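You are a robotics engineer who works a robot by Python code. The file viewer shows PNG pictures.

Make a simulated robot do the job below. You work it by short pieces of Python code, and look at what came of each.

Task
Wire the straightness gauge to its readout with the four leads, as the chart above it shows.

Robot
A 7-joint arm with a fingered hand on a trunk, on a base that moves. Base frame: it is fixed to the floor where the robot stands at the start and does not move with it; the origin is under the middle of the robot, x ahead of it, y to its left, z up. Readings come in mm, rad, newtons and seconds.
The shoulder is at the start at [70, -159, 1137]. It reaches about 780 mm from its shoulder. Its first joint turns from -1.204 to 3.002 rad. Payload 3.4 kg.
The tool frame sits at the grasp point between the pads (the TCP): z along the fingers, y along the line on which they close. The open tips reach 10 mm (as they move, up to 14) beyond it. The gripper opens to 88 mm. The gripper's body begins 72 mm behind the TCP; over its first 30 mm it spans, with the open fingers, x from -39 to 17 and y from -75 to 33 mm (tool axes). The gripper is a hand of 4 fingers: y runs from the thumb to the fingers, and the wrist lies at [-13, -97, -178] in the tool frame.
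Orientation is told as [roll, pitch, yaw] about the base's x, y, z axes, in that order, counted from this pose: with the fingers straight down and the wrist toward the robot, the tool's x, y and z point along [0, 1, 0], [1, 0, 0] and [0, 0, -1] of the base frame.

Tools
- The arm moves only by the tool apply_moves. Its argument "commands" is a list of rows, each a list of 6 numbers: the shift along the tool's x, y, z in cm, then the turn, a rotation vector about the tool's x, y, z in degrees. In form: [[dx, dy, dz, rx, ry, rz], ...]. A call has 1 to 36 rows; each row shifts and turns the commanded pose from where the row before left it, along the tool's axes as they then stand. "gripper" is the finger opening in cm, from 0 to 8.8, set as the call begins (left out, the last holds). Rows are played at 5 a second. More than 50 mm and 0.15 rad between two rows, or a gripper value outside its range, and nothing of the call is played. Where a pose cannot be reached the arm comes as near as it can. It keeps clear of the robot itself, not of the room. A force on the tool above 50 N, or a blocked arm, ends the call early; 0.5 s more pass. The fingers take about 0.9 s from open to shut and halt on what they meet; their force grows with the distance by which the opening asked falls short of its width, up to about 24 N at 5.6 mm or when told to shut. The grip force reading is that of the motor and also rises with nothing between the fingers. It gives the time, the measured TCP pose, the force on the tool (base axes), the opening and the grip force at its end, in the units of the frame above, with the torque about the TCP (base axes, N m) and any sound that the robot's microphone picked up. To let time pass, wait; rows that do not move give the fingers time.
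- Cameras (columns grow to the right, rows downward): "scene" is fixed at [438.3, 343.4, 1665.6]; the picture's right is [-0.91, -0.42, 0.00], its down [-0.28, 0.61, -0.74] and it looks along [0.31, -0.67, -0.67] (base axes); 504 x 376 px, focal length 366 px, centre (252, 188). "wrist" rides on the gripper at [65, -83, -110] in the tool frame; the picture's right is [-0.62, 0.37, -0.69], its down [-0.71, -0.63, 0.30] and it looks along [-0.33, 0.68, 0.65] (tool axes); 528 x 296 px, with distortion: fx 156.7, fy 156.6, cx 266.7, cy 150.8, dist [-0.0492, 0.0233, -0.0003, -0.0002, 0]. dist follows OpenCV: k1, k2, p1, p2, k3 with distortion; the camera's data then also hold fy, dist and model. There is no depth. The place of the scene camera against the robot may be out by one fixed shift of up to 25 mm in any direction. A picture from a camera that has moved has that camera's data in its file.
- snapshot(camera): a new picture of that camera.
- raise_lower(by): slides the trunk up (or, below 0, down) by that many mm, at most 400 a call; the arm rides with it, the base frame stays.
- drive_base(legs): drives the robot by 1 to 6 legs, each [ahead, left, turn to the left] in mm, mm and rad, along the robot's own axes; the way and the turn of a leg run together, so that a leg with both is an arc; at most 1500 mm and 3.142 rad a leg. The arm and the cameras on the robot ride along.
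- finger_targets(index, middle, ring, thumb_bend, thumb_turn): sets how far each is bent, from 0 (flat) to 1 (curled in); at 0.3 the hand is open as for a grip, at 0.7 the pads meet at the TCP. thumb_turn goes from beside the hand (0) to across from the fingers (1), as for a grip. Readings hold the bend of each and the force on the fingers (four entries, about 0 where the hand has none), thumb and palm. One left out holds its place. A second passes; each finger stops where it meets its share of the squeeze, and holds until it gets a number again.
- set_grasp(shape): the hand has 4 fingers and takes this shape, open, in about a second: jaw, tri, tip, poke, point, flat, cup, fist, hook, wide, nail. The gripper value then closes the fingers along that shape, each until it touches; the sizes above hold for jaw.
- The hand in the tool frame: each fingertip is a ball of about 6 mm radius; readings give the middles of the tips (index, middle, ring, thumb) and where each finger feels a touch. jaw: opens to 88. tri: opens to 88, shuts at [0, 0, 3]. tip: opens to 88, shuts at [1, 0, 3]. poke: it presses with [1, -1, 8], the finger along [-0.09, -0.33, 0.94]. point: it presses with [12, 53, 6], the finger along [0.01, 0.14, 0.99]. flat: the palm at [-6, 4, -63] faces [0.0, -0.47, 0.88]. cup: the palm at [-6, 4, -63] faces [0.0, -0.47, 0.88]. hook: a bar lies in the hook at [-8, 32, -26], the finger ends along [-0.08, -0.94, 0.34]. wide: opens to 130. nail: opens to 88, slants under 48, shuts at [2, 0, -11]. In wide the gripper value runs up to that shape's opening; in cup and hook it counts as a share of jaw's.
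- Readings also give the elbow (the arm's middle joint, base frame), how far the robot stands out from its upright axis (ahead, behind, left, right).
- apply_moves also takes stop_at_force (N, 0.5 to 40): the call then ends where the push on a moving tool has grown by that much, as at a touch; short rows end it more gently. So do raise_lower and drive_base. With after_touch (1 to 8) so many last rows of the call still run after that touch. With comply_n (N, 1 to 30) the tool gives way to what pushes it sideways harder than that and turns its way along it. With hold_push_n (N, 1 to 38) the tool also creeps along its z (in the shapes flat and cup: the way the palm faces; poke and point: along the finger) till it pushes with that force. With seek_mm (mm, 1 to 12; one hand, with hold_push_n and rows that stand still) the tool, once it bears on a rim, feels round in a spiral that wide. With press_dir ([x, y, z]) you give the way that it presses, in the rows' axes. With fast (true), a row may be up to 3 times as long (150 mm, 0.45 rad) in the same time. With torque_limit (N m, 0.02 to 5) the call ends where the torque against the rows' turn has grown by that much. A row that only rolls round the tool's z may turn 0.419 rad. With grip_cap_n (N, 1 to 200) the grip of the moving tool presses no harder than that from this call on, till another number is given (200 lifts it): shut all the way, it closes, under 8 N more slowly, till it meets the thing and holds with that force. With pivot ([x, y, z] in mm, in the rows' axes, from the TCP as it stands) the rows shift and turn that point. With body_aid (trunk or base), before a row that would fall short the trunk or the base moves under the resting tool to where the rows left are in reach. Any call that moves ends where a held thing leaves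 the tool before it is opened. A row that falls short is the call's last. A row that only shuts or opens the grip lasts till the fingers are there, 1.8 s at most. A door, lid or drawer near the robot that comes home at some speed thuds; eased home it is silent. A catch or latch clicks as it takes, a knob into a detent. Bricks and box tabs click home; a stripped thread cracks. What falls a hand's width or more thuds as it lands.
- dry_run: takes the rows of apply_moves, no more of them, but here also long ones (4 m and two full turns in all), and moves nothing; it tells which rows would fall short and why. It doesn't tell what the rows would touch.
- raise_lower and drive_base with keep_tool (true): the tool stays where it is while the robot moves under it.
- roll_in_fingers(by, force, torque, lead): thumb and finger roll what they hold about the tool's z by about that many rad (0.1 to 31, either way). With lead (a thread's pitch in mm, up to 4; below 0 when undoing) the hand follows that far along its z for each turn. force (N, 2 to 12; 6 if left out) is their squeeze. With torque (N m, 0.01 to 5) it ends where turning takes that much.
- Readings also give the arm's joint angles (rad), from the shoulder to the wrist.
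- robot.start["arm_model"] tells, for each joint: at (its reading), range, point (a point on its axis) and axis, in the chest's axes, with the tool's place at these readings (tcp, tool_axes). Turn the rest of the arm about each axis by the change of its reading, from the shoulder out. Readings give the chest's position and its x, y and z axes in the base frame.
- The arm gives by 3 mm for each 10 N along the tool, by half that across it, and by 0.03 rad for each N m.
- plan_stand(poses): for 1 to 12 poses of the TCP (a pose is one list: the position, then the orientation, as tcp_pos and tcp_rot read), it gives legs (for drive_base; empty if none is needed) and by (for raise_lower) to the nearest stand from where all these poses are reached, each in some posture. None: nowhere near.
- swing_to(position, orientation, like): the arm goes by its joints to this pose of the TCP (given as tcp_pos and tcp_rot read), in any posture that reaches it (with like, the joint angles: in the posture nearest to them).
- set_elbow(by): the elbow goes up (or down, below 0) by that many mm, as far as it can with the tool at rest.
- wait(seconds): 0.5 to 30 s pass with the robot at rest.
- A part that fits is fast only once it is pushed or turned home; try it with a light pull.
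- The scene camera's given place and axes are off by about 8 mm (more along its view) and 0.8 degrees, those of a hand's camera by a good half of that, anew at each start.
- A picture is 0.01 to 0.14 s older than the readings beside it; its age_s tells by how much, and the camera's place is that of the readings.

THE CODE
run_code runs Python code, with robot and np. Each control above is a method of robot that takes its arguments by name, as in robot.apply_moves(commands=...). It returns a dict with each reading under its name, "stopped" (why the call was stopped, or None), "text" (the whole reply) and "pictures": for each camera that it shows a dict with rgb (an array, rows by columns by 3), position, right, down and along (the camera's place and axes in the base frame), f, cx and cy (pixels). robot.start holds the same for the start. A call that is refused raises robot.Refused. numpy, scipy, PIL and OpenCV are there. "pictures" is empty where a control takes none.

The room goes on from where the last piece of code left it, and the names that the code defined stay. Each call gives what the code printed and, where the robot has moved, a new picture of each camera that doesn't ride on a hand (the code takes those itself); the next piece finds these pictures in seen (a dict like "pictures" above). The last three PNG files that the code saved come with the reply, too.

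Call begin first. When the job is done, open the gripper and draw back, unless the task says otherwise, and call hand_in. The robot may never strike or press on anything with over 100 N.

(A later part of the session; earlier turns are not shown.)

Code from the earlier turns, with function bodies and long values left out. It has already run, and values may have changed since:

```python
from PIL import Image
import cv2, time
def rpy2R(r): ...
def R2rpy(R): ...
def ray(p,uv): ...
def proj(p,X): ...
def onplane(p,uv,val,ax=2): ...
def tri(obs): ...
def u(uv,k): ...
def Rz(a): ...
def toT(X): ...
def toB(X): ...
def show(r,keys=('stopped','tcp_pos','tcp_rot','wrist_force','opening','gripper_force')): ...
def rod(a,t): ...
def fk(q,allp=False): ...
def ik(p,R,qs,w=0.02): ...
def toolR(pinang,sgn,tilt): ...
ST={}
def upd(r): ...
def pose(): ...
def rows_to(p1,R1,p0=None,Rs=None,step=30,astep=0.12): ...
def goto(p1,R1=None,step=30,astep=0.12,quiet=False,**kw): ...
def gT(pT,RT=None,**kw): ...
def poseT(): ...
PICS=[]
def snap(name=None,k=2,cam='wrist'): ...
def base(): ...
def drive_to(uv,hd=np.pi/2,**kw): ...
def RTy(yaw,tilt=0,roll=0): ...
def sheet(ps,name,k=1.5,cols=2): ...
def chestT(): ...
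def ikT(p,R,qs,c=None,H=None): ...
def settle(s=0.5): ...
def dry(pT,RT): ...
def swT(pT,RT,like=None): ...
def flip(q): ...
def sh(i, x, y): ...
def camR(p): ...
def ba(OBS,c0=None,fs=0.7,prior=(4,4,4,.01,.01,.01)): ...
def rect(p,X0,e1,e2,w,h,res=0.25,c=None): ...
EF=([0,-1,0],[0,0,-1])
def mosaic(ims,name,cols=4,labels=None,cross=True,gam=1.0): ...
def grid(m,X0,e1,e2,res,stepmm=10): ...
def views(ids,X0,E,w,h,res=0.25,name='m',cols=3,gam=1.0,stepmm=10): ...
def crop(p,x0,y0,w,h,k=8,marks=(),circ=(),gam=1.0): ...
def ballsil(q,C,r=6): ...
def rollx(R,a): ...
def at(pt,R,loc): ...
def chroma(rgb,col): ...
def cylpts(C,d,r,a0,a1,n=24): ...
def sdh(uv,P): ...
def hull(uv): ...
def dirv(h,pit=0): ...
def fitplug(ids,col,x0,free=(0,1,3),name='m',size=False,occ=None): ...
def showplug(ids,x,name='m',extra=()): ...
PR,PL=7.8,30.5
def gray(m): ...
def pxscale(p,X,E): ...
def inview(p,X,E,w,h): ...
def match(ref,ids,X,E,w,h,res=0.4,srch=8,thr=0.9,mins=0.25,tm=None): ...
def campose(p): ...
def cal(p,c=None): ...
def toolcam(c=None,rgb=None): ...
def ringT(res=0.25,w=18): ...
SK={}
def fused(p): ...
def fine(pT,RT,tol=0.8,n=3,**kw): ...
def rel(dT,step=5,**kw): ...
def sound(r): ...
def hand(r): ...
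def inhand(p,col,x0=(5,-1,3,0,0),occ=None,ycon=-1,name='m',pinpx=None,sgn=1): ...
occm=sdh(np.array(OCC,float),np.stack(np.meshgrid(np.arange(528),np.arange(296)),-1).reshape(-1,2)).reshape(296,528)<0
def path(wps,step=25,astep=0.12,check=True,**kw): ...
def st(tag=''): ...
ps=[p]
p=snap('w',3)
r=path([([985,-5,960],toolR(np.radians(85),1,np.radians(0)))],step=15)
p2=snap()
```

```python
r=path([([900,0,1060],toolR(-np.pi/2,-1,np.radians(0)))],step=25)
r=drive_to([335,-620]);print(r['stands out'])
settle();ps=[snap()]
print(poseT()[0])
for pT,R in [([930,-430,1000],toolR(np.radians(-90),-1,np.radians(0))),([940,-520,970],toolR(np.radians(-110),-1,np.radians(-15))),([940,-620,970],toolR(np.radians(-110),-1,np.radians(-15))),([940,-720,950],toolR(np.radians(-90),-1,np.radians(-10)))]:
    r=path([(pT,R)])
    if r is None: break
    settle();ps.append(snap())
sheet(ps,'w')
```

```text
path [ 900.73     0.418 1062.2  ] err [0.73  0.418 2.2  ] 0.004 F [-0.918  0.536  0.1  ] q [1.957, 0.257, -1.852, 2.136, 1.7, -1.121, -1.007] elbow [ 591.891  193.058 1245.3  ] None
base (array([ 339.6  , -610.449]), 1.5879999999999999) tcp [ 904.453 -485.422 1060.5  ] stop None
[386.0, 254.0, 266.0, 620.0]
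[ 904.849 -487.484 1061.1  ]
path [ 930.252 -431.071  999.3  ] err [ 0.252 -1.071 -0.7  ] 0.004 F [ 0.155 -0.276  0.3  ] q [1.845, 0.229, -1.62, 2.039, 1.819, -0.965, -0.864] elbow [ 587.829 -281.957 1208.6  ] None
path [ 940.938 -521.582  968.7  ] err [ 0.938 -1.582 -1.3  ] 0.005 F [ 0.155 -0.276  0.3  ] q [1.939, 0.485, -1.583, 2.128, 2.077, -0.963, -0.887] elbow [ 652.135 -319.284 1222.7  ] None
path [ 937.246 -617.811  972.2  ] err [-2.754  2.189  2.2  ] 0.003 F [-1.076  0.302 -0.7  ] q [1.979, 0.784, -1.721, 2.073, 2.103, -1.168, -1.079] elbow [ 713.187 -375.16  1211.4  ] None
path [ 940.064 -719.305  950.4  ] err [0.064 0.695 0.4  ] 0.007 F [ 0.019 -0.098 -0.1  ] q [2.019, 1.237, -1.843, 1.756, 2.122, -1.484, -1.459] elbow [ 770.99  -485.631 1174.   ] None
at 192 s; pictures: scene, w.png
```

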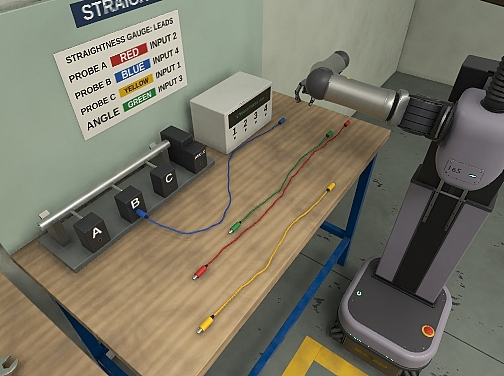

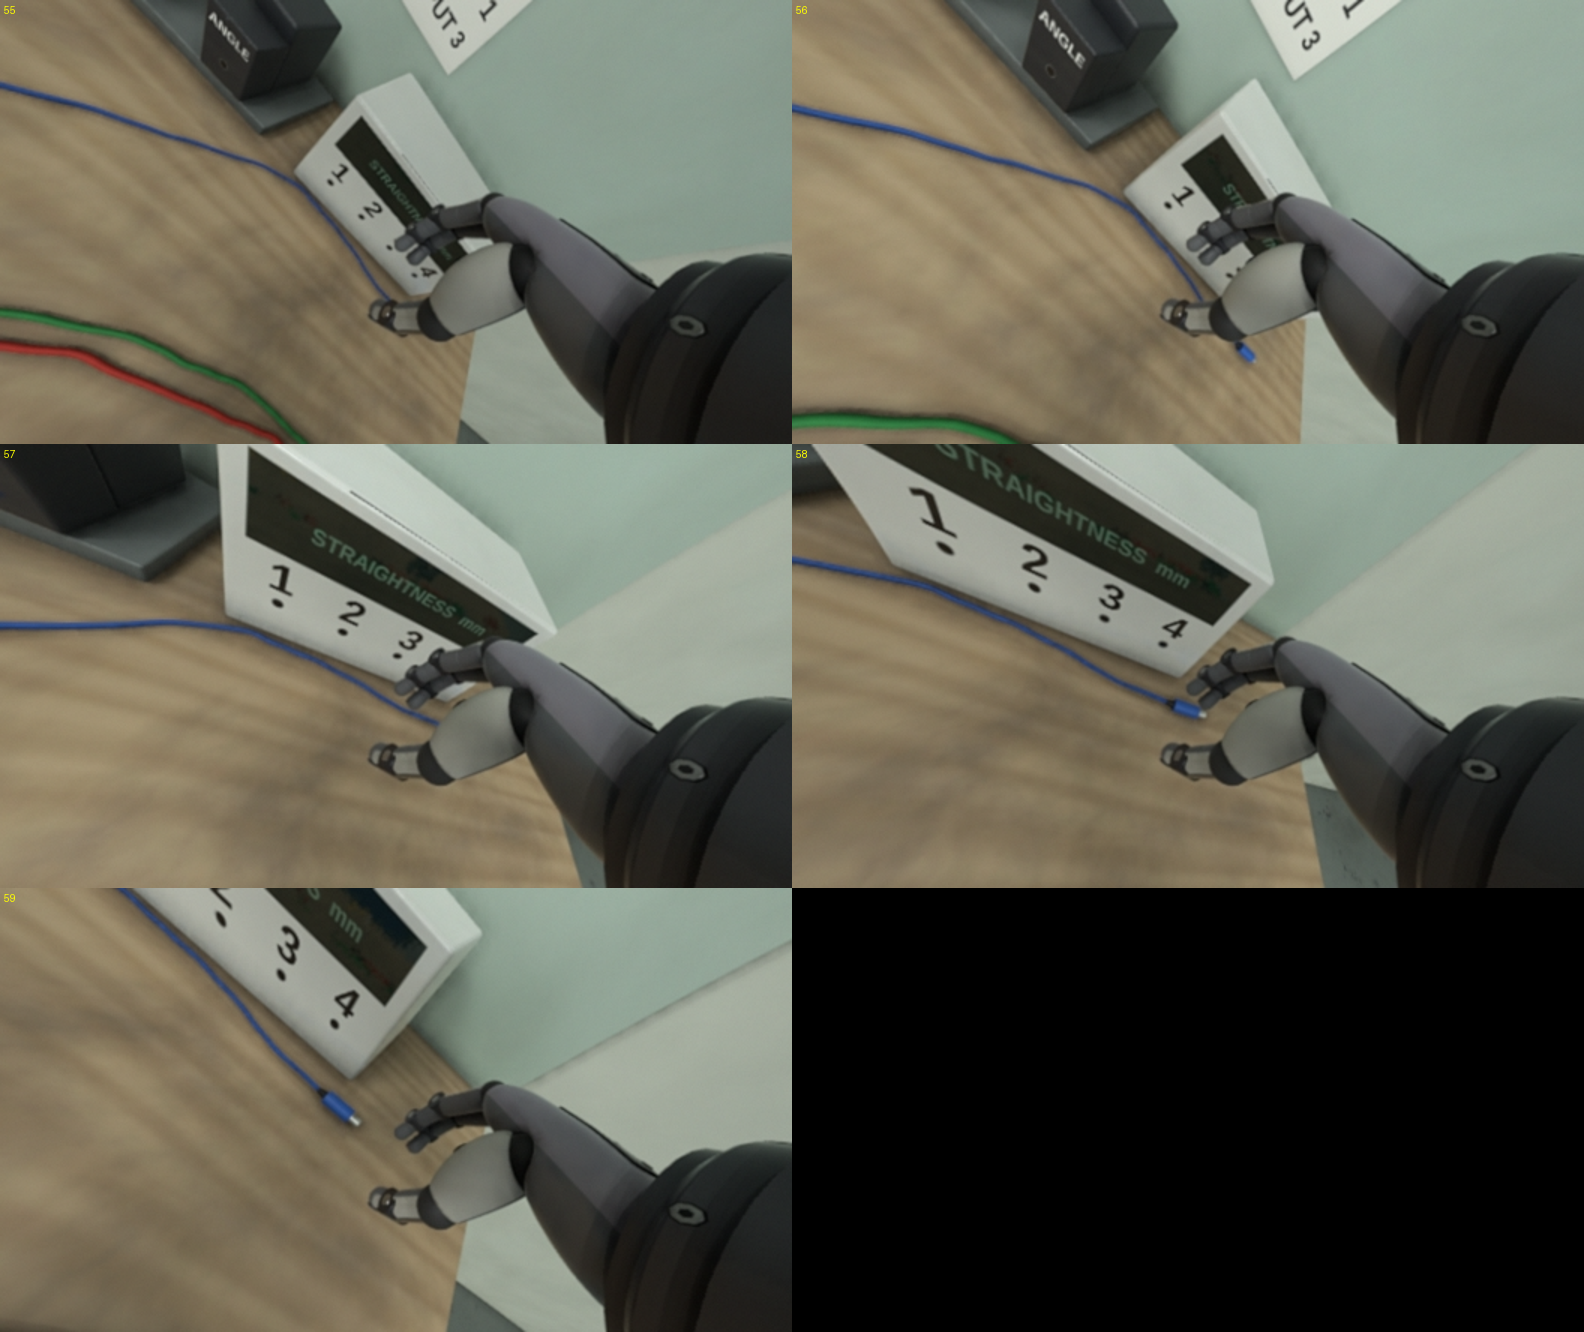

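```python
I0={1:{55:(330,182),56:(1168,205),57:(278,603),58:(946,548)},2:{55:(361,216),57:(343,632),58:(1034,587),59:(221,918)},3:{55:(389,247),57:(398,656),58:(1104,618),59:(281,975)},4:{55:(414,275),58:(1163,644),59:(335,1024)}}
def dotT(res=0.25,w=18):
    a=np.arange(-w/2,w/2+1e-6,res);r=np.hypot(*np.meshgrid(a,a))
    return cv2.GaussianBlur(np.where(r<4.5,-1.,0).astype(np.float32),(0,0),0.6/res),1.5
def sock(X0,ids,tm,srch=5,thr=.8,u0=None):
    o=match(None,ids,X0,EF,18,18,res=0.25,srch=srch,thr=thr,mins=0.25,tm=tm)
    for i,xy in o.items():
        oo,vv=ray(cal(PICS[i]),xy);oo,vv=toT(oo),toT(vv);print('   ',i,oo+vv*(X0[0]-oo[0])/vv[0],'scale %.2f'%pxscale(PICS[i],X0,EF)[0])
    if len(o)>1:
        X,res=tri([(cal(PICS[i]),xy) for i,xy in o.items()]);print('tri',toT(X),np.array(res).ravel());return toT(X)
for k,o in I0.items():
    X,res=tri([(cal(PICS[i]),sh(i,*xy)) for i,xy in o.items()]);print(k,toT(X));SK[k]=sock(toT(X),range(55,60),dotT())
for n,o in dict(topFR={57:(556,633),58:(1273,581),59:(481,933)},botFR={58:(1180,677),59:(352,1078)},botFL={55:(294,171),56:(1124,191),57:(226,612),58:(893,563)},topFL={55:(360,96),56:(1224,108)}).items():
    X,res=tri([(cal(PICS[i]),sh(i,*xy)) for i,xy in o.items()]);print(n,toT(X),np.array(res).ravel())
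sock([1046.5,-250,910],[55,56],ringT(),srch=10,thr=.6)
g=toT(onplane(cal(PICS[59]),sh(59,338,1107),868.3))
x=fitplug([58,59],'b',[*g,np.radians(-95)],free=(0,1,2,3))
```

```text
1 [1047.547 -413.734  909.201]
    55 [1047.547 -413.475  908.857] scale 0.32
    56 [1047.547 -413.349  909.625] scale 0.38
    57 [1047.547 -413.435  908.702] scale 0.48
    58 [1047.547 -412.565  907.889] scale 0.51
tri [1046.98  -413.443  909.373] [-0.   0.  -0.2  0.3 -0.1 -0.1  0.2 -0.4]
2 [1046.193 -478.56   910.836]
    55 [1046.193 -478.094  910.594] scale 0.30
    57 [1046.193 -478.534  910.022] scale 0.45
    58 [1046.193 -478.802  909.468] scale 0.49
    59 [1046.193 -478.449  910.923] scale 0.48
tri [1046.147 -478.47   910.306] [ 0.   0.2  0.  -0.1 -0.3 -0.6 -0.   0.5]
3 [1046.431 -543.667  910.319]
    55 [1046.431 -542.783  910.225] scale 0.27
    56 [1046.431 -542.86   910.788] scale 0.29
    57 [1046.431 -543.287  910.032] scale 0.39
    58 [1046.431 -543.835  909.27 ] scale 0.46
    59 [1046.431 -543.335  910.675] scale 0.49
tri [1046.602 -543.297  910.036] [ 0.1  0.1 -0.1  0.1  0.  -0.1 -0.2 -0.6 -0.   0.3]
4 [1047.676 -609.028  909.173]
    58 [1047.676 -609.254  907.99 ] scale 0.41
    59 [1047.676 -608.125  909.645] scale 0.50
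tri [1045.574 -608.614  910.831] [ 0.2 -0.2 -0.3  0.2]
topFR [1051.187 -657.089 1033.637] [  5.1  -3.1   5.   -2.8 -13.    9.1]
botFR [1047.592 -654.282  866.39 ] [ 0.4 -0.5 -0.6  0.4]
botFL [1049.542 -367.988  863.437] [ 0.1  0.  -0.5  0.3  0.1  0.3  0.1 -1.2]
topFL [1050.408 -368.997 1029.937] [ 0.1 -1.  -0.2  1.2]
plug [1001.863 -665.178  871.307   -1.572    0.       7.8     30.5  ] heading deg -90.1 rms 0.052
at 192 s; pictures: m.png
```

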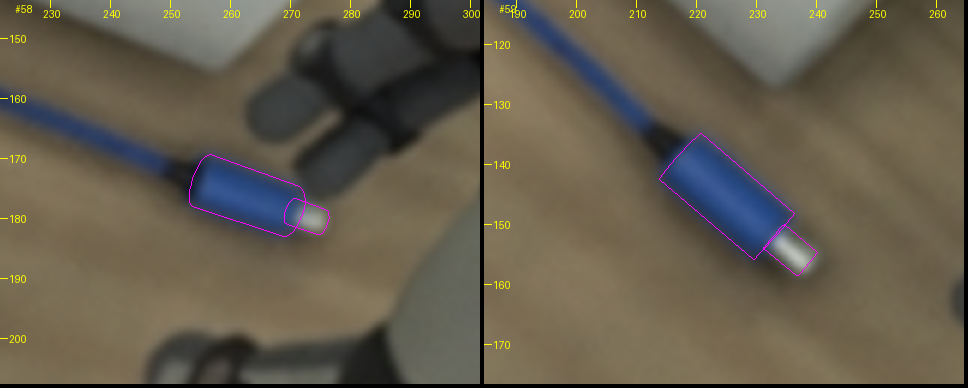

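```python
IN={k:np.array([1046.5,v,910.]) for k,v in ((1,-413.4),(2,-478.4),(3,-543.4),(4,-608.5))}
Rk=toolR(-np.pi/2,-1,0)
r=path([([960,-665,930],Rk)],gripper=8.8);settle(1);print(ST['fingertips'])
r=gT([972,-665,900],Rk,step=10,stop_at_force=3)
r=gT([972,-665,873.5],Rk,step=3,stop_at_force=2.5)
if not r['stopped']:
    r=rel([-48,5,0],step=4,stop_at_force=4)
    rel([6,0,0]);rel([0,0,45],step=12)
    r=path([([945,-690,915],toolR(np.radians(-100),-1,0))],gripper=3.2);settle(1);p=snap('w',3)
```

```text
path [ 961.808 -664.512  930.4  ] err [1.808 0.488 0.4  ] 0.002 F [-0.215  0.06  -0.2  ] q [1.97, 0.991, -1.662, 1.85, 2.105, -1.145, -1.499] elbow [ 744.985 -419.248 1191.1  ] None
[[8.2, 48.5, 1.6], [-6.9, 49.6, 3.7], [-20.9, -5.7, -46.1], [-0.7, -50.7, 1.4]]
goto: T [ 972.659 -663.749  899.3  ] err [ 0.659  1.251 -0.7  ] rot 0.007 F [-0.215  0.06  -0.3  ] stop None
goto: T [ 971.454 -664.898  873.3  ] err [-0.546  0.102 -0.2  ] rot 0.007 F [0.589 0.113 0.8  ] stop None
rel [ 923.894 -659.584  872.6  ] F [1.042 0.404 0.   ] None []
rel [ 929.008 -660.23   873.   ] F [-0.453 -0.291  0.7  ] None []
rel [ 930.685 -658.889  918.3  ] F [ 0.778 -0.869 -0.3  ] None []
path [ 943.886 -690.464  915.2  ] err [-1.114 -0.464  0.2  ] 0.002 F [ 0.196  0.038 -0.7  ] q [1.97, 1.012, -1.628, 1.909, 2.149, -1.056, -1.449] elbow [ 751.527 -425.729 1186.1  ] None
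at 209 s; pictures: scene, w.png
```

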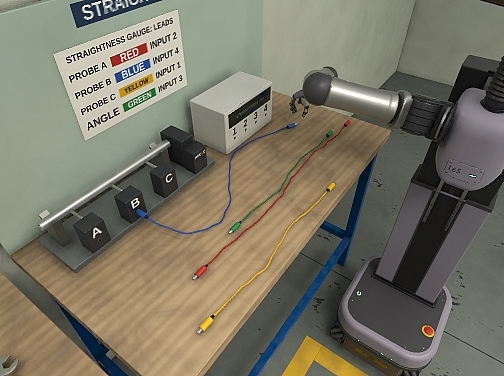

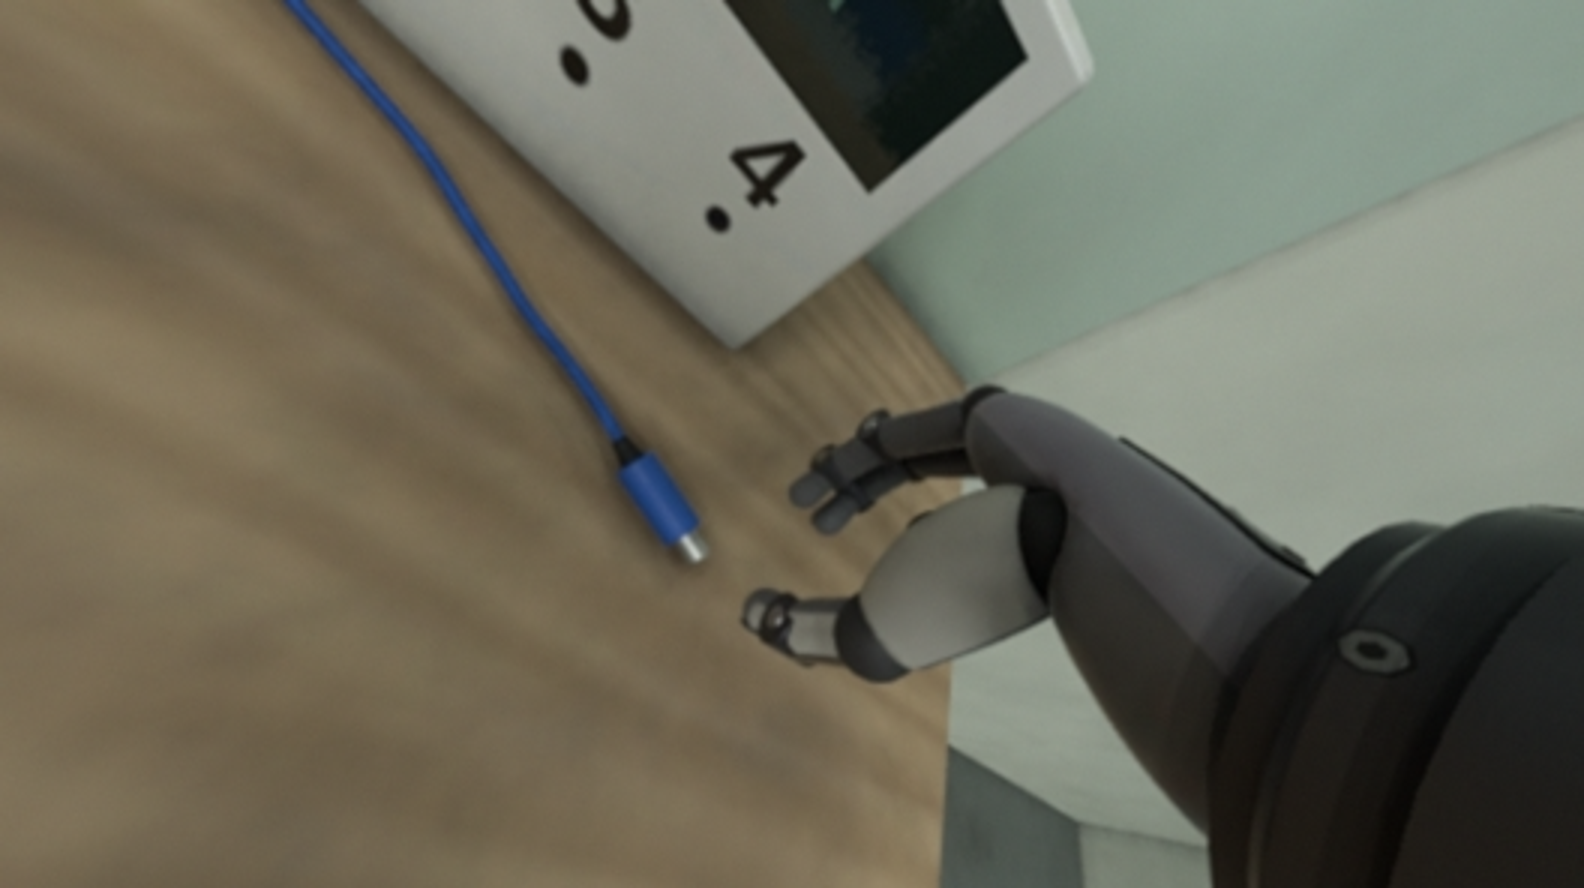

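```python
g=toT(onplane(cal(p),u((660,500),3),868.3))
x=fitplug([p['id']],'b',[*g,np.radians(-103)],free=(0,1,3))
sock(IN[4],[58,59,p['id']],dotT())
TL=np.radians(20)
Rg=toolR(x[3],-1,TL);Ri=toolR(0,-1,TL)
def drypath(wps):
    p0,R0_=poseT();rows=[]
    for p1,R1 in wps:
        rows+=rows_to(np.array(p1,float),R1,p0,R0_,step=60,astep=0.25);p0,R0_=np.array(p1,float),R1
    print(len(rows),robot.dry_run(commands=rows)['text'].split('\n')[0])
drypath([(x[:3]+[0,0,5],Rg),(x[:3]+[0,0,45],Rg),([930,-610,915],Ri),([1028,-608,912],Ri)])
print(ikT([1028,-608,912],Ri,[2,1.3,-1.6,1.2,2.1,-1.4,-2.4]))
```

```text
plug [ 955.417 -656.715  868.3     -1.971    0.       7.8     30.5  ] heading deg -113.0 rms 0.051
    58 [1046.5   -608.886  909.224] scale 0.41
    59 [1046.5   -608.516  910.625] scale 0.50
    60 [1046.5   -608.679  910.536] scale 0.71
tri [1045.452 -608.638  911.042] [ 0.2 -0.2 -0.2  0.1 -0.1  0.1]
13 every row is in reach
(array([ 2.104,  1.329, -1.711,  1.154,  1.936, -1.627, -2.639]), np.float64(0.003645312797460354))
at 209 s; pictures: scene, m.png
```

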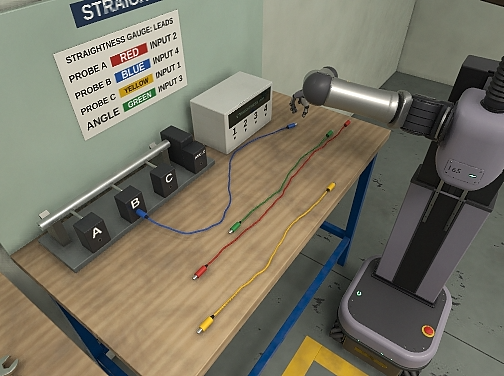

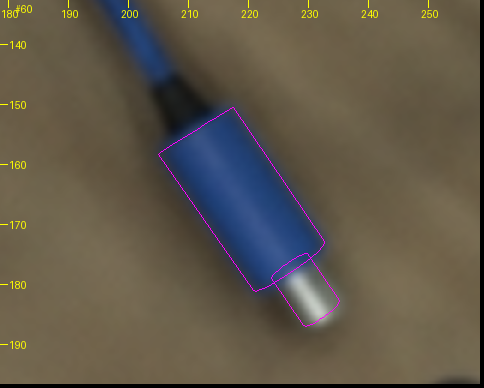

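```python
def approach(x,sgn,tl,back,z):
    Rg=toolR(x[3],sgn,tl);pg=at(x[:3]-back*dirv(x[3]),Rg,[0,-0.8,3]);pg[2]=z
    r=path([(pg+[0,0,30],Rg)],gripper=3.2)
    if r is None: raise SystemExit
    gT(pg+[0,0,3],Rg,step=4,stop_at_force=3)
    return fine(pg,Rg),pg,Rg
p,pg,Rg=approach(x,-1,TL,2.0,873.3)
print(toT(ST['mean force']),ST['finger forces'])
xx=fitplug([p['id']],'b',x[:4],free=(0,1,3),occ=None)
pf,Rf=fused(p);print(Rf.T@(xx[:3]-pf),Rf.T@dirv(xx[3]),Rf.T@(x[:3]-pf))
```

```text
path [ 956.584 -654.825  903.5  ] err [-0.75  -0.584  0.2  ] 0.007 F [-0.703  0.476  0.5  ] q [1.859, 0.763, -1.417, 1.841, 1.693, -0.473, -0.867] elbow [ 710.848 -362.473 1182.6  ] None
goto: T [ 957.732 -653.382  875.3  ] err [ 0.398  0.859 -1.   ] rot 0.005 F [0.14  0.332 0.2  ] stop None
fine [ 956.928 -655.295  873.876] err [-0.406 -1.054  0.576] 0.006 pic 63
[ 0.182 -0.097  0.17 ] [0.0, 0.0, 0.0, 0.0, 0.0, 0.1]
plug [ 954.323 -655.998  868.3     -1.966    0.       7.8     30.5  ] heading deg -112.6 rms 0.099
[ 0.308 -2.113  5.816] [-0.941  0.009  0.337] [ 0.091 -0.824  5.891]
at 216 s; pictures: scene, m.png
```

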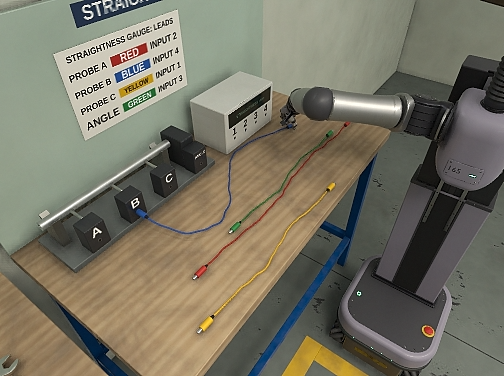

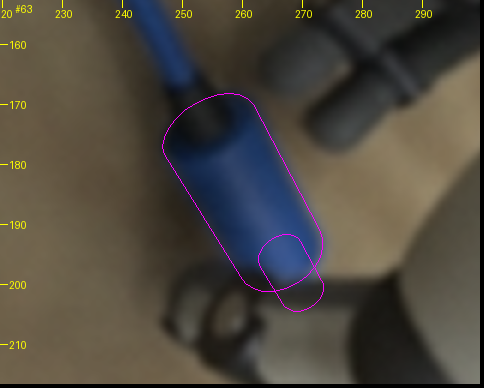

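```python
rel(-1.2*dirv(x[3])+[0,0,-1.5],step=1,stop_at_force=3);p0=st()
r=upd(robot.apply_moves(commands=[[0]*6]*6,gripper=0,grip_cap_n=14));hand(r);print(r.get('touch'));p1=st()
xx=fitplug([p1['id']],'b',x[:4],free=(0,1,3),occ=occm,name='m1')
pf,Rf=fused(p1);HC,HD=Rf.T@(xx[:3]-pf),Rf.T@dirv(xx[3]);print(HC,HD,HC+26.5*HD)
rel([0,0,40],step=6);p2=st()
def showhand(ps,HC,HD,name='m',k=7):
    q=toolcam()
    mosaic([crop(p,225,145,70,65,k,circ=[hull(proj(q,cylpts(HC,HD,PR,-PL/2,PL/2))),proj(q,[HC-16*HD,HC-27*HD]),proj(q,cylpts(HC,HD,2.7,-26,0)[:24])],gam=.7) for p in ps],name,3,['      #%d'%p['id'] for p in ps],cross=False)
showhand([p0,p1,p2],HC,HD)
```

```text
rel [ 958.2   -653.699  873.3  ] F [-0.212  0.57   0.6  ] None []
 P [ 958.  -653.3  873.3] F [ 0.1 -0.3 -0.4] tips [[7.1, 21.7, 2.7], [-6.2, 20.9, 2.9], [0.4, -22.7, 1.9]] ff [0.0, 0.0, 0.0] []
open 11.2 gf 13.8 ff [5.7, 6.4, 0.0, 0.1, 11.9, 0.0] tips [[7.3, 10.4, 3.2], [-6.9, 9.7, 3.7], [-21.3, -4.4, -55.1], [1.2, -12.2, 2.2]] F [-0.325  1.16   3.7  ] None
[[6.6, 6.4, 2.8], [-6.1, 5.8, 6.3], None, [1.3, -8.1, 3.6]]
 P [ 958.  -653.5  873.5] F [-0.   0.9  4.5] tips [[7.3, 10.4, 3.2], [-6.9, 9.7, 3.7], [1.2, -12.2, 2.2]] ff [5.7, 6.3, 12.2] []
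plug [ 955.476 -656.619  868.3     -1.936    0.       7.8     30.5  ] heading deg -110.9 rms 0.112
[-1.907 -1.11   6.259] [-0.94   0.038  0.338] [-26.829  -0.104  15.209]
rel [ 957.902 -654.266  912.4  ] F [ 0.   0.  -0.2] None []
 P [ 958.5 -654.1  911.6] F [-0.2  0.  -0.2] tips [[7.3, 10.4, 3.2], [-6.9, 9.7, 3.7], [1.2, -12.2, 2.2]] ff [5.9, 5.1, 10.5] []
at 224 s; pictures: scene, m1.png, m.png
```

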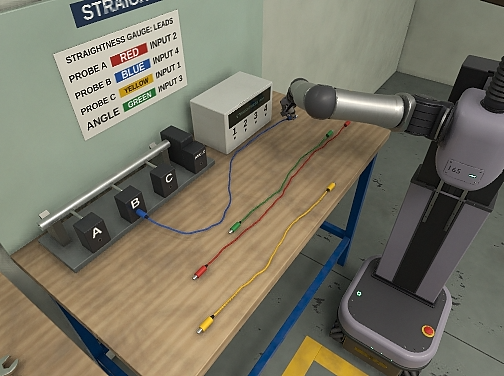

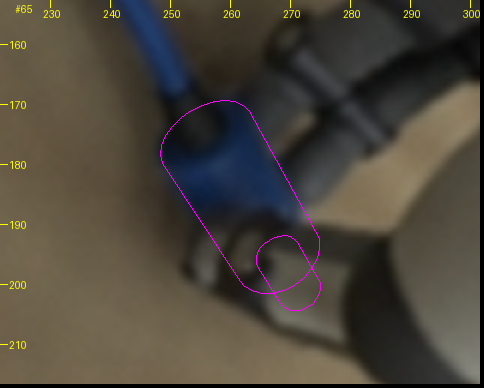

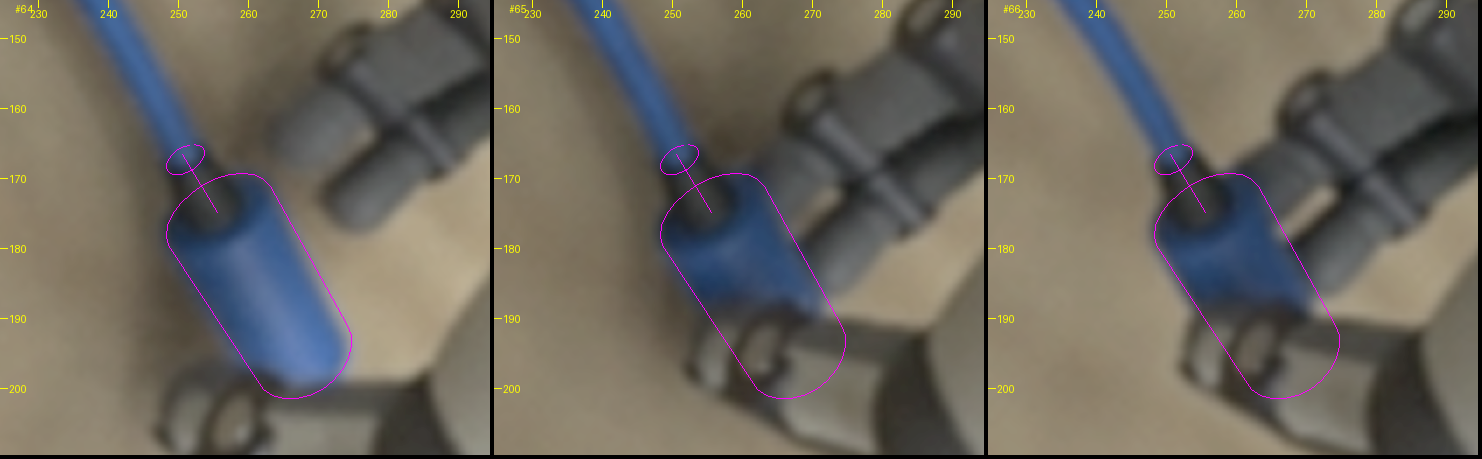

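```python
r=path([([935,-645,925],toolR(np.radians(-70),-1,TL)),([925,-615,925],toolR(np.radians(-25),-1,TL)),([950,-608,917],toolR(0,-1,TL))],step=15)
p3=st();Image.fromarray(p3['rgb']).resize((1584,888),Image.BICUBIC).save('w.png')
showhand([p1,p2,p3],HC,HD)
s=snap(cam='scene');mosaic([crop(s,240,85,70,60,12)],'m3',cross=False)
```

```text
path [ 948.561 -607.284  917.5  ] err [-1.439  0.716  0.5  ] 0.005 F [-0.234  0.159  0.5  ] q [1.773, 1.147, -1.531, 1.634, 2.025, -1.85, -2.869] elbow [ 761.918 -450.105 1153.   ] None
 P [ 947.6 -607.4  917.1] F [-0.2  0.1 -0.6] tips [[7.9, 9.9, 3.5], [-6.9, 9.7, 3.7], [1.4, -12.3, 2.3]] ff [6.3, 4.5, 11.0] []
at 229 s; pictures: scene, w.png, m.png, m3.png
```

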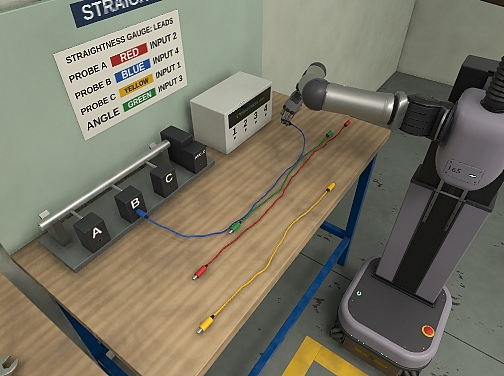

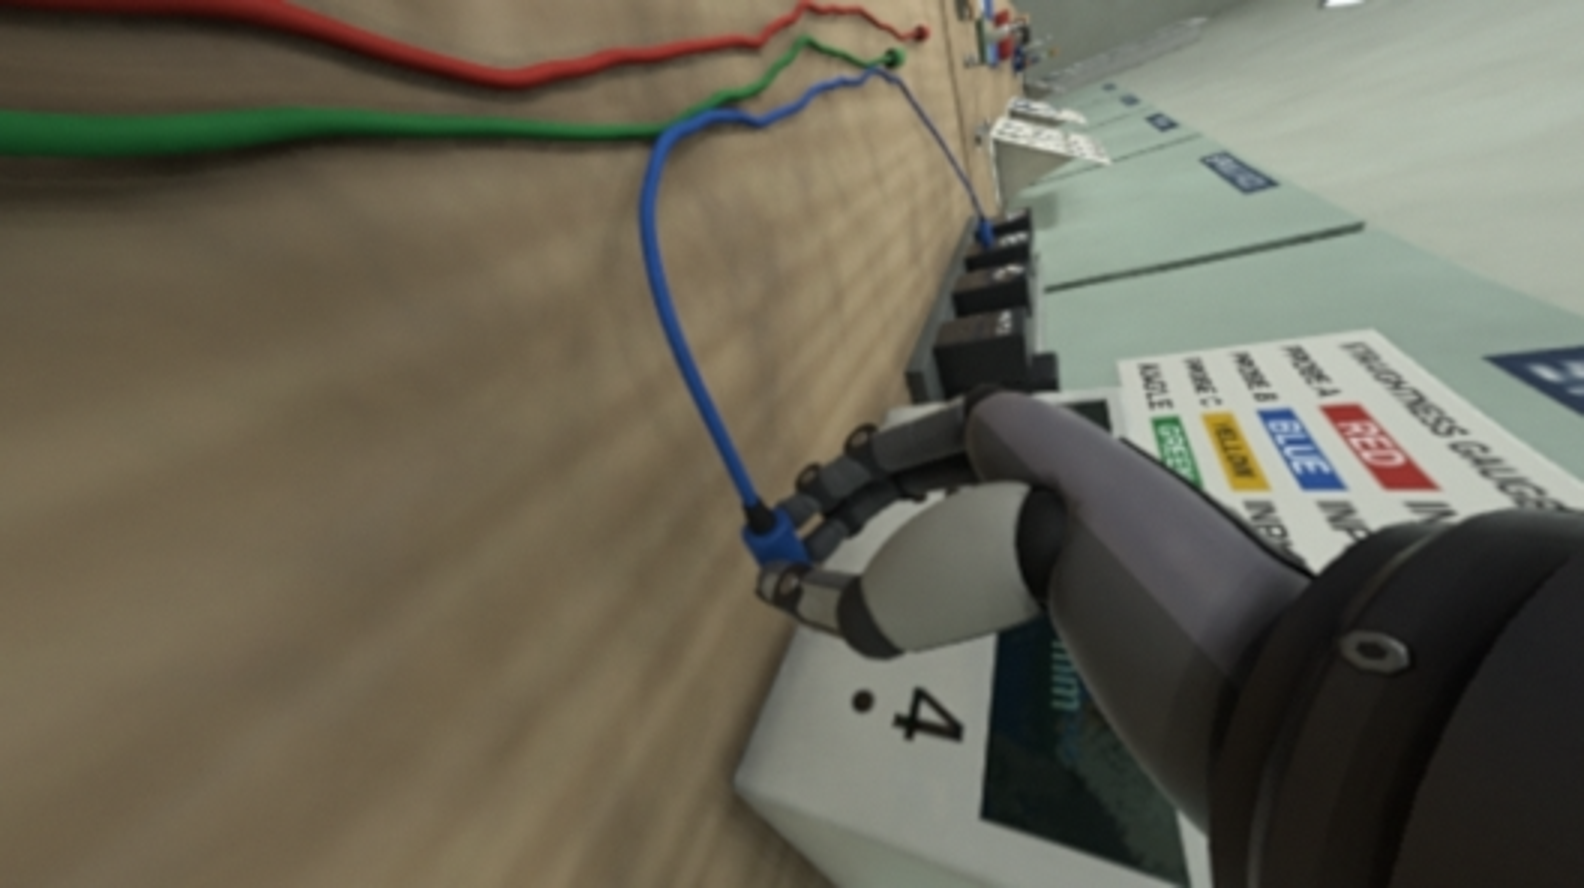

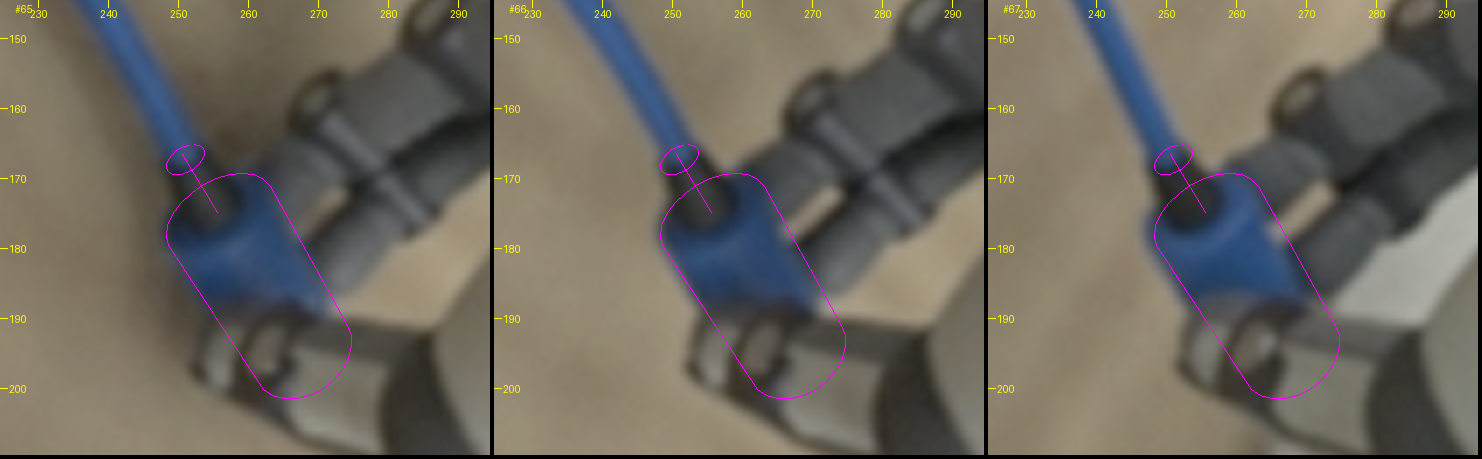

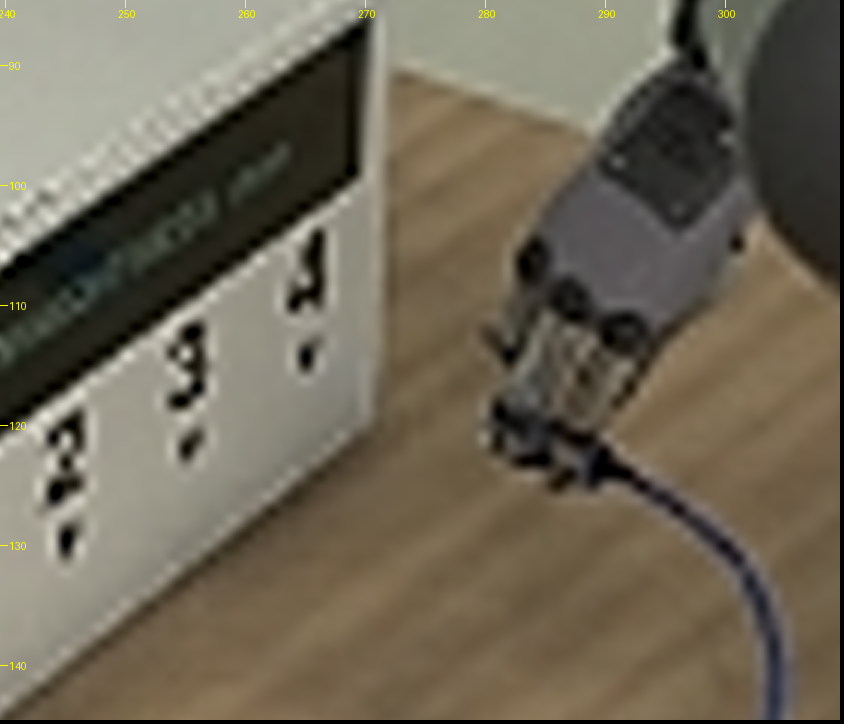

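```python
from scipy.ndimage import map_coordinates
def edges(p,col,HC,HD,ss=(-34,-30,-12,-9,-6,-3,0)):
    q=toolcam();ch=chroma(p['rgb'],col);a=proj(q,[HC,HC+HD]);t=(a[1]-a[0])/np.linalg.norm(a[1]-a[0]);n=np.array([t[1],-t[0]]);n=n*np.sign(n[0])
    out=[]
    for s in ss:
        c=proj(q,HC+s*HD);w=np.arange(-13,13,.05);v=map_coordinates(ch,[(c[1]+w*n[1]),(c[0]+w*n[0])],order=3)
        hi=np.percentile(v[np.abs(w)<(3 if s<-20 else 7)],70);l=v[:30].mean();r_=v[-30:].mean()
        iL=np.argmax(v>(hi+l)/2);iR=len(v)-1-np.argmax(v[::-1]>(hi+r_)/2);out.append([w[iL],w[iR]])
    dn=np.array([-HD[2],0,HD[0]])*np.sign(HD[0]);g=proj(q,[HC,HC+dn,HC+[0,1,0]])
    return np.array(out),(g[1]-g[0])@n,(g[2]-g[0])@n
for p in (p0,p1,p2,p3):
    e,gz,gy=edges(p,'b',HC,HD);print(p['id'],e[:,0],e[:,1],gz,gy)
sock(IN[4],[58,59,60,p3['id']],dotT())
```

```text
64 [-2.05 -2.5  -8.6  -8.7  -8.65 -8.7  -8.55] [3.6  3.25 7.95 7.75 7.45 7.25 7.1 ] -0.6987048752823692 0.7379660942351448
65 [-2.1  -2.45 -8.7  -8.7  -8.6  -8.15 -4.15] [3.6  3.3  7.7  7.45 7.3  7.8  7.8 ] -0.6987048752823692 0.7379660942351448
66 [-1.65 -1.75 -8.15 -8.05 -7.95 -7.55 -4.  ] [3.35 3.1  7.75 7.35 6.7  7.4  7.45] -0.6987048752823692 0.7379660942351448
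67 [-2.3  -2.6  -8.9  -8.6  -8.55 -6.75 -2.3 ] [2.55 2.05 7.85 6.65 6.1  6.8  7.3 ] -0.6987048752823692 0.7379660942351448
    58 [1046.5   -608.886  909.224] scale 0.41
    59 [1046.5   -608.516  910.625] scale 0.50
    60 [1046.5   -608.679  910.536] scale 0.71
    67 [1046.5   -608.618  910.346] scale 0.71
tri [1045.891 -608.689  910.663] [ 0.2 -0.3 -0.1  0.2 -0.1  0.2  0.1 -0.1]
at 229 s; pictures: none, as the robot has not moved
```

```python
IN[4]=np.array([1046.3,-608.6,910.4])
TIP=np.array([-25.7,-0.5,16.2]);Ri=toolR(np.radians(-1),-1,TL)
r=path([(at(IN[4]-[22,0,0],Ri,TIP),Ri)],step=10,stop_at_force=4)
p=fine(at(IN[4]-[8,0,0],Ri,TIP),Ri,tol=0.6,n=4);print(ST['joint angles'],at(IN[4],Ri,TIP))
e,gz,gy=edges(p,'b',HC,HD);print(p['id'],e[:,0],e[:,1])
r=rel([16,0,0],step=1,stop_at_force=3);p=st();print(ST.get('touch'))
mosaic([crop(p,220,135,100,100,7)],'m',cross=False)
```

```text
path [ 995.456 -607.023  916.5  ] err [ 0.833  0.559 -0.333] 0.007 F [-0.06  -0.215 -0.6  ] q [1.785, 1.232, -1.536, 1.386, 2.049, -1.765, -2.704] elbow [ 771.085 -470.236 1149.4  ] None
fine [1008.513 -606.77   917.252] err [-0.109  0.812  0.419] 0.004 pic 72
[1.787, 1.255, -1.539, 1.323, 2.061, -1.742, -2.67] [1016.622 -607.582  916.833]
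72 [-0.3  -1.15 -9.45 -9.35 -9.25 -7.15 -2.1 ] [4.3  3.5  7.65 6.85 4.8  4.8  5.95]
rel [1018.015 -606.249  919.5  ] F [ 0.094 -0.491  0.8  ] stopped in row 14: the force on the tool changed by as much as was asked; the commanded pose now lies on the r []
 P [1018.6 -607.1  919.3] F [0.3 0.1 0. ] tips [[6.5, 2.7, 2.7], [-8.2, -0.1, 2.1], [1.0, -1.7, 1.6]] ff [0.0, 0.1, 0.0] []
[[6.6, 4.9, 3.3], [-5.0, 5.2, 7.6], None, [1.2, -7.5, 4.3]]
at 241 s; pictures: scene, m.png
```

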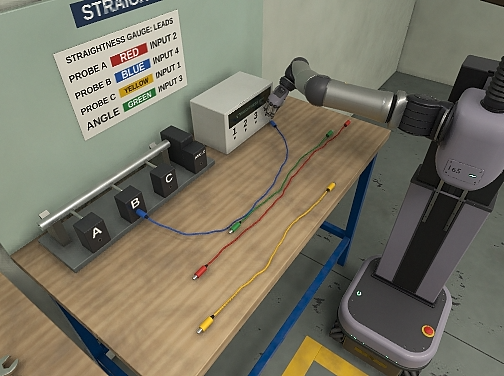

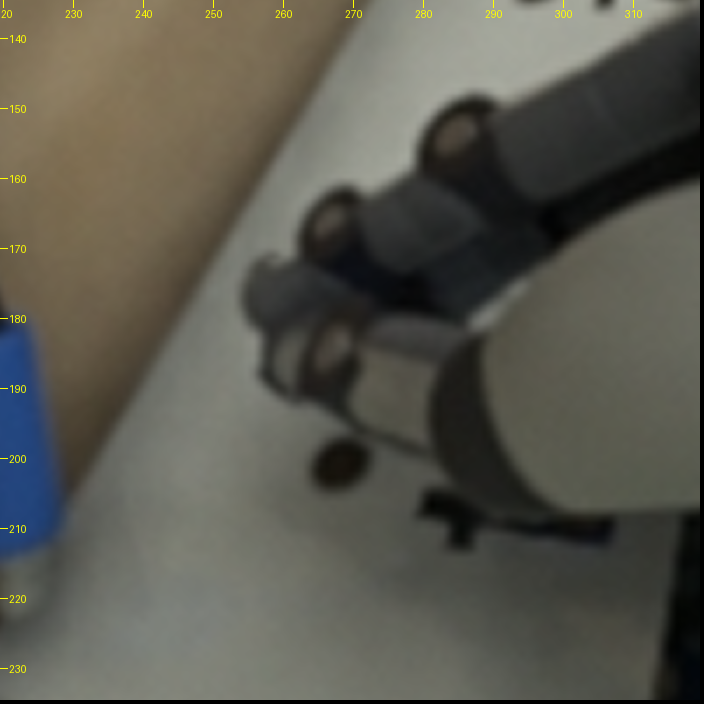

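```python
rel([-45,0,10],step=10)
r=upd(robot.set_grasp(shape='tip'));upd(robot.apply_moves(commands=[[0]*6]*6,gripper=3.2));hand(ST)
T3=np.radians(30)
r=path([([990,-640,925],toolR(np.radians(-15),-1,T3))],step=15);p=st();Image.fromarray(p['rgb']).resize((1584,888),Image.BICUBIC).save('w.png')
```

```text
rel [ 973.821 -607.314  928.   ] F [0.767 0.249 1.   ] None []
open 30.3 gf 0.1 ff [0.0, 0.0, 0.0, 0.0, 0.1, 0.0] tips [[0.1, 22.0, 4.2], [-7.0, -2.8, -39.9], [-21.0, -5.8, -45.4], [0.1, -22.5, 3.3]] F [-0.899  0.438 -0.2  ] None
path [ 988.559 -640.529  925.2  ] err [-1.441 -0.529  0.2  ] 0.007 F [ 0.291 -0.453  0.2  ] q [1.813, 1.162, -1.553, 1.658, 2.227, -1.663, -2.779] elbow [ 767.636 -453.893 1157.9  ] None
 P [ 988.5 -640.   925.1] F [-0.1 -0.1 -0.2] tips [[0.1, 22.0, 4.2], [-7.0, -2.8, -39.9], [0.1, -22.5, 3.3]] ff [0.0, 0.1, 0.0] []
at 248 s; pictures: scene, w.png
```

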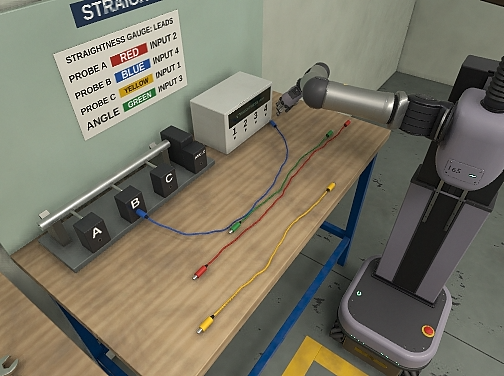

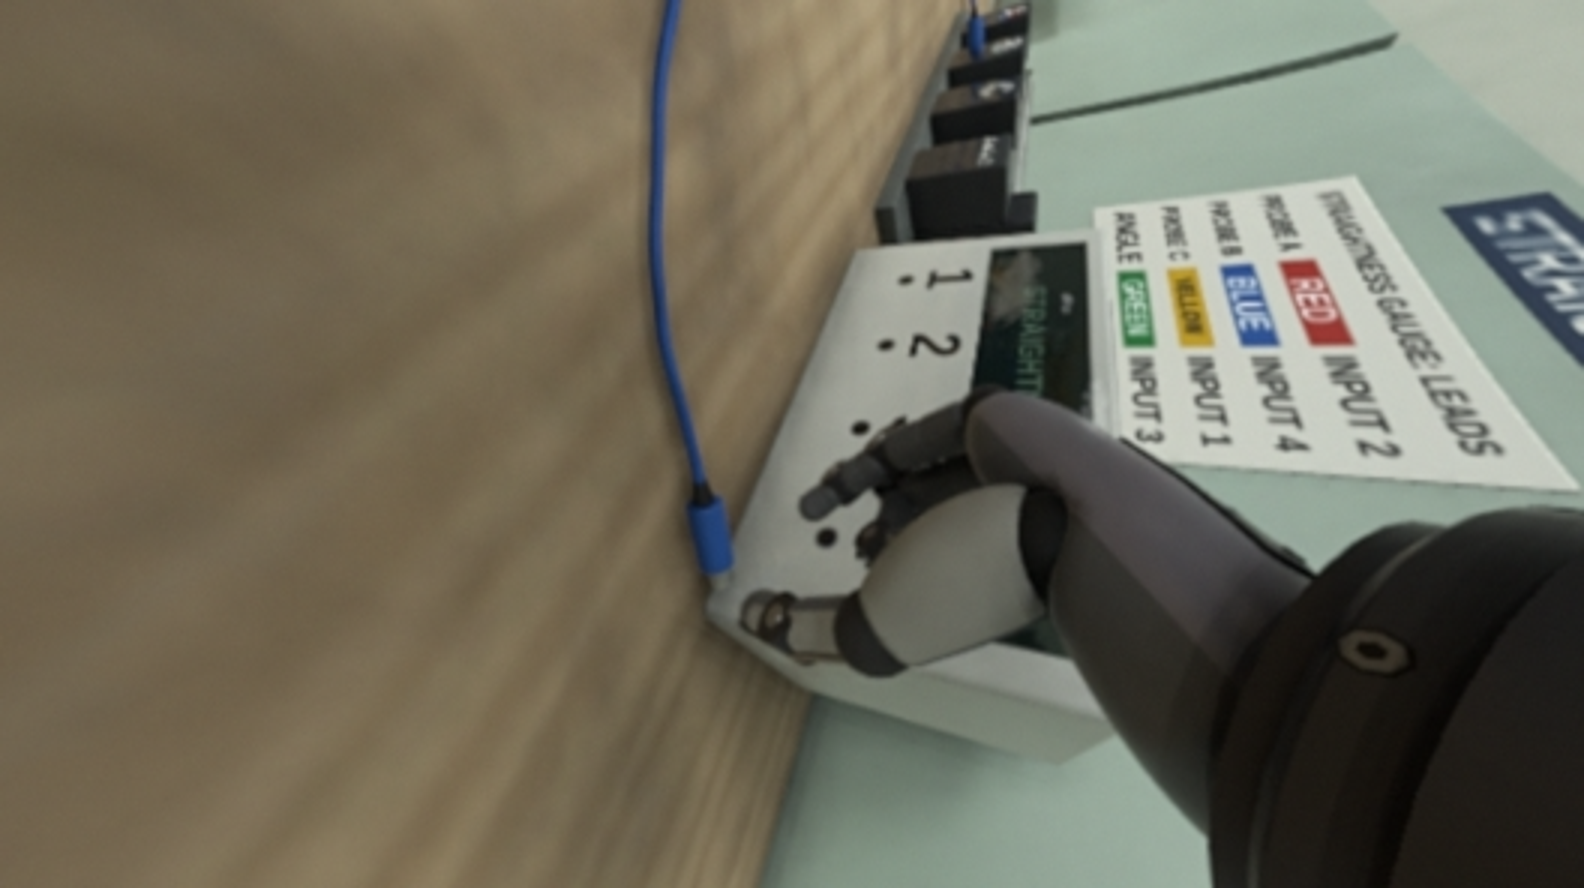

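```python
g=toT(onplane(cal(p),u((711,535),3),868.3))
x=fitplug([p['id']],'b',[*g,np.radians(-25)],free=(0,1,3))
sock(IN[4],[p['id']],dotT());sock(IN[3],[p['id']],dotT());sock(IN[2],[p['id']],dotT())
```

```text
plug [1021.846 -627.862  868.3     -0.5      0.       7.8     30.5  ] heading deg -28.6 rms 0.063
    74 [1046.3   -609.008  910.055] scale 0.63
    74 [1046.5   -543.3    909.569] scale 0.47
    74 [1046.5   -478.178  909.692] scale 0.36
at 248 s; pictures: m.png
```

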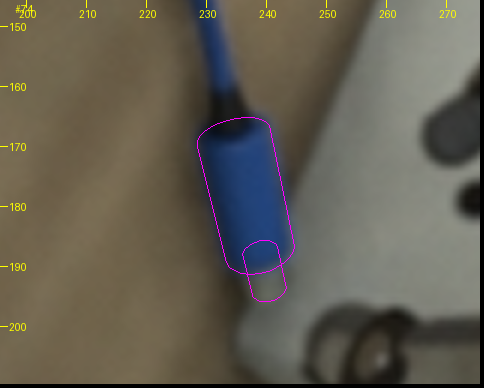

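```python
def approach(x,sgn,tl,back,z,op=3.2,dh=0):
    Rg=toolR(x[3]+dh,sgn,tl);pg=at(x[:3]-back*dirv(x[3]),Rg,[0,-0.3,3.4]);pg[2]=z
    r=path([(pg+[0,0,25]-5*dirv(x[3]),Rg)],gripper=op,stop_at_force=5,step=12)
    if r is None or r['stopped']: raise RuntimeError
    r=gT(pg+[0,0,3],Rg,step=4,stop_at_force=3)
    if r['stopped']: raise RuntimeError
    return fine(pg,Rg),pg,Rg
p,pg,Rg=approach(x,-1,T3,3.0,871.2,op=3.0,dh=np.radians(3))
print(toT(ST['mean force']),ST['finger forces'],ST['fingertips'])
xx=fitplug([p['id']],'b',x[:4],free=(0,1,3),occ=None)
pf,Rf=fused(p);print(Rf.T@(xx[:3]-pf),Rf.T@dirv(xx[3]),Rf.T@(x[:3]-pf))
```

```text
path [1013.196 -621.432  896.1  ] err [-0.225  1.591 -0.1  ] 0.007 F [-0.291  0.453  0.2  ] q [1.838, 1.098, -1.449, 1.649, 2.288, -1.395, -2.67] elbow [ 760.796 -440.036 1162.   ] None
goto: T [1019.292 -627.184  872.7  ] err [ 1.482 -1.766 -1.5  ] rot 0.004 F [-1.11   1.008  0.3  ] stop None
fine [1016.83  -625.467  870.899] err [-0.98  -0.049 -0.301] 0.003 pic 77
[-0.181 -0.279 -0.23 ] [0.0, 0.1, 0.1, 0.1, 0.1, 0.1] [[0.6, 21.1, 4.3], [-7.0, -2.8, -39.9], [-21.0, -5.8, -45.4], [0.0, -22.5, 3.3]]
plug [1020.71  -625.795  868.3     -0.453    0.       7.8     30.5  ] heading deg -26.0 rms 0.123
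[-1.86   1.393  4.063] [-0.867 -0.005  0.499] [-3.521  0.022  5.025]
at 255 s; pictures: scene, m.png
```

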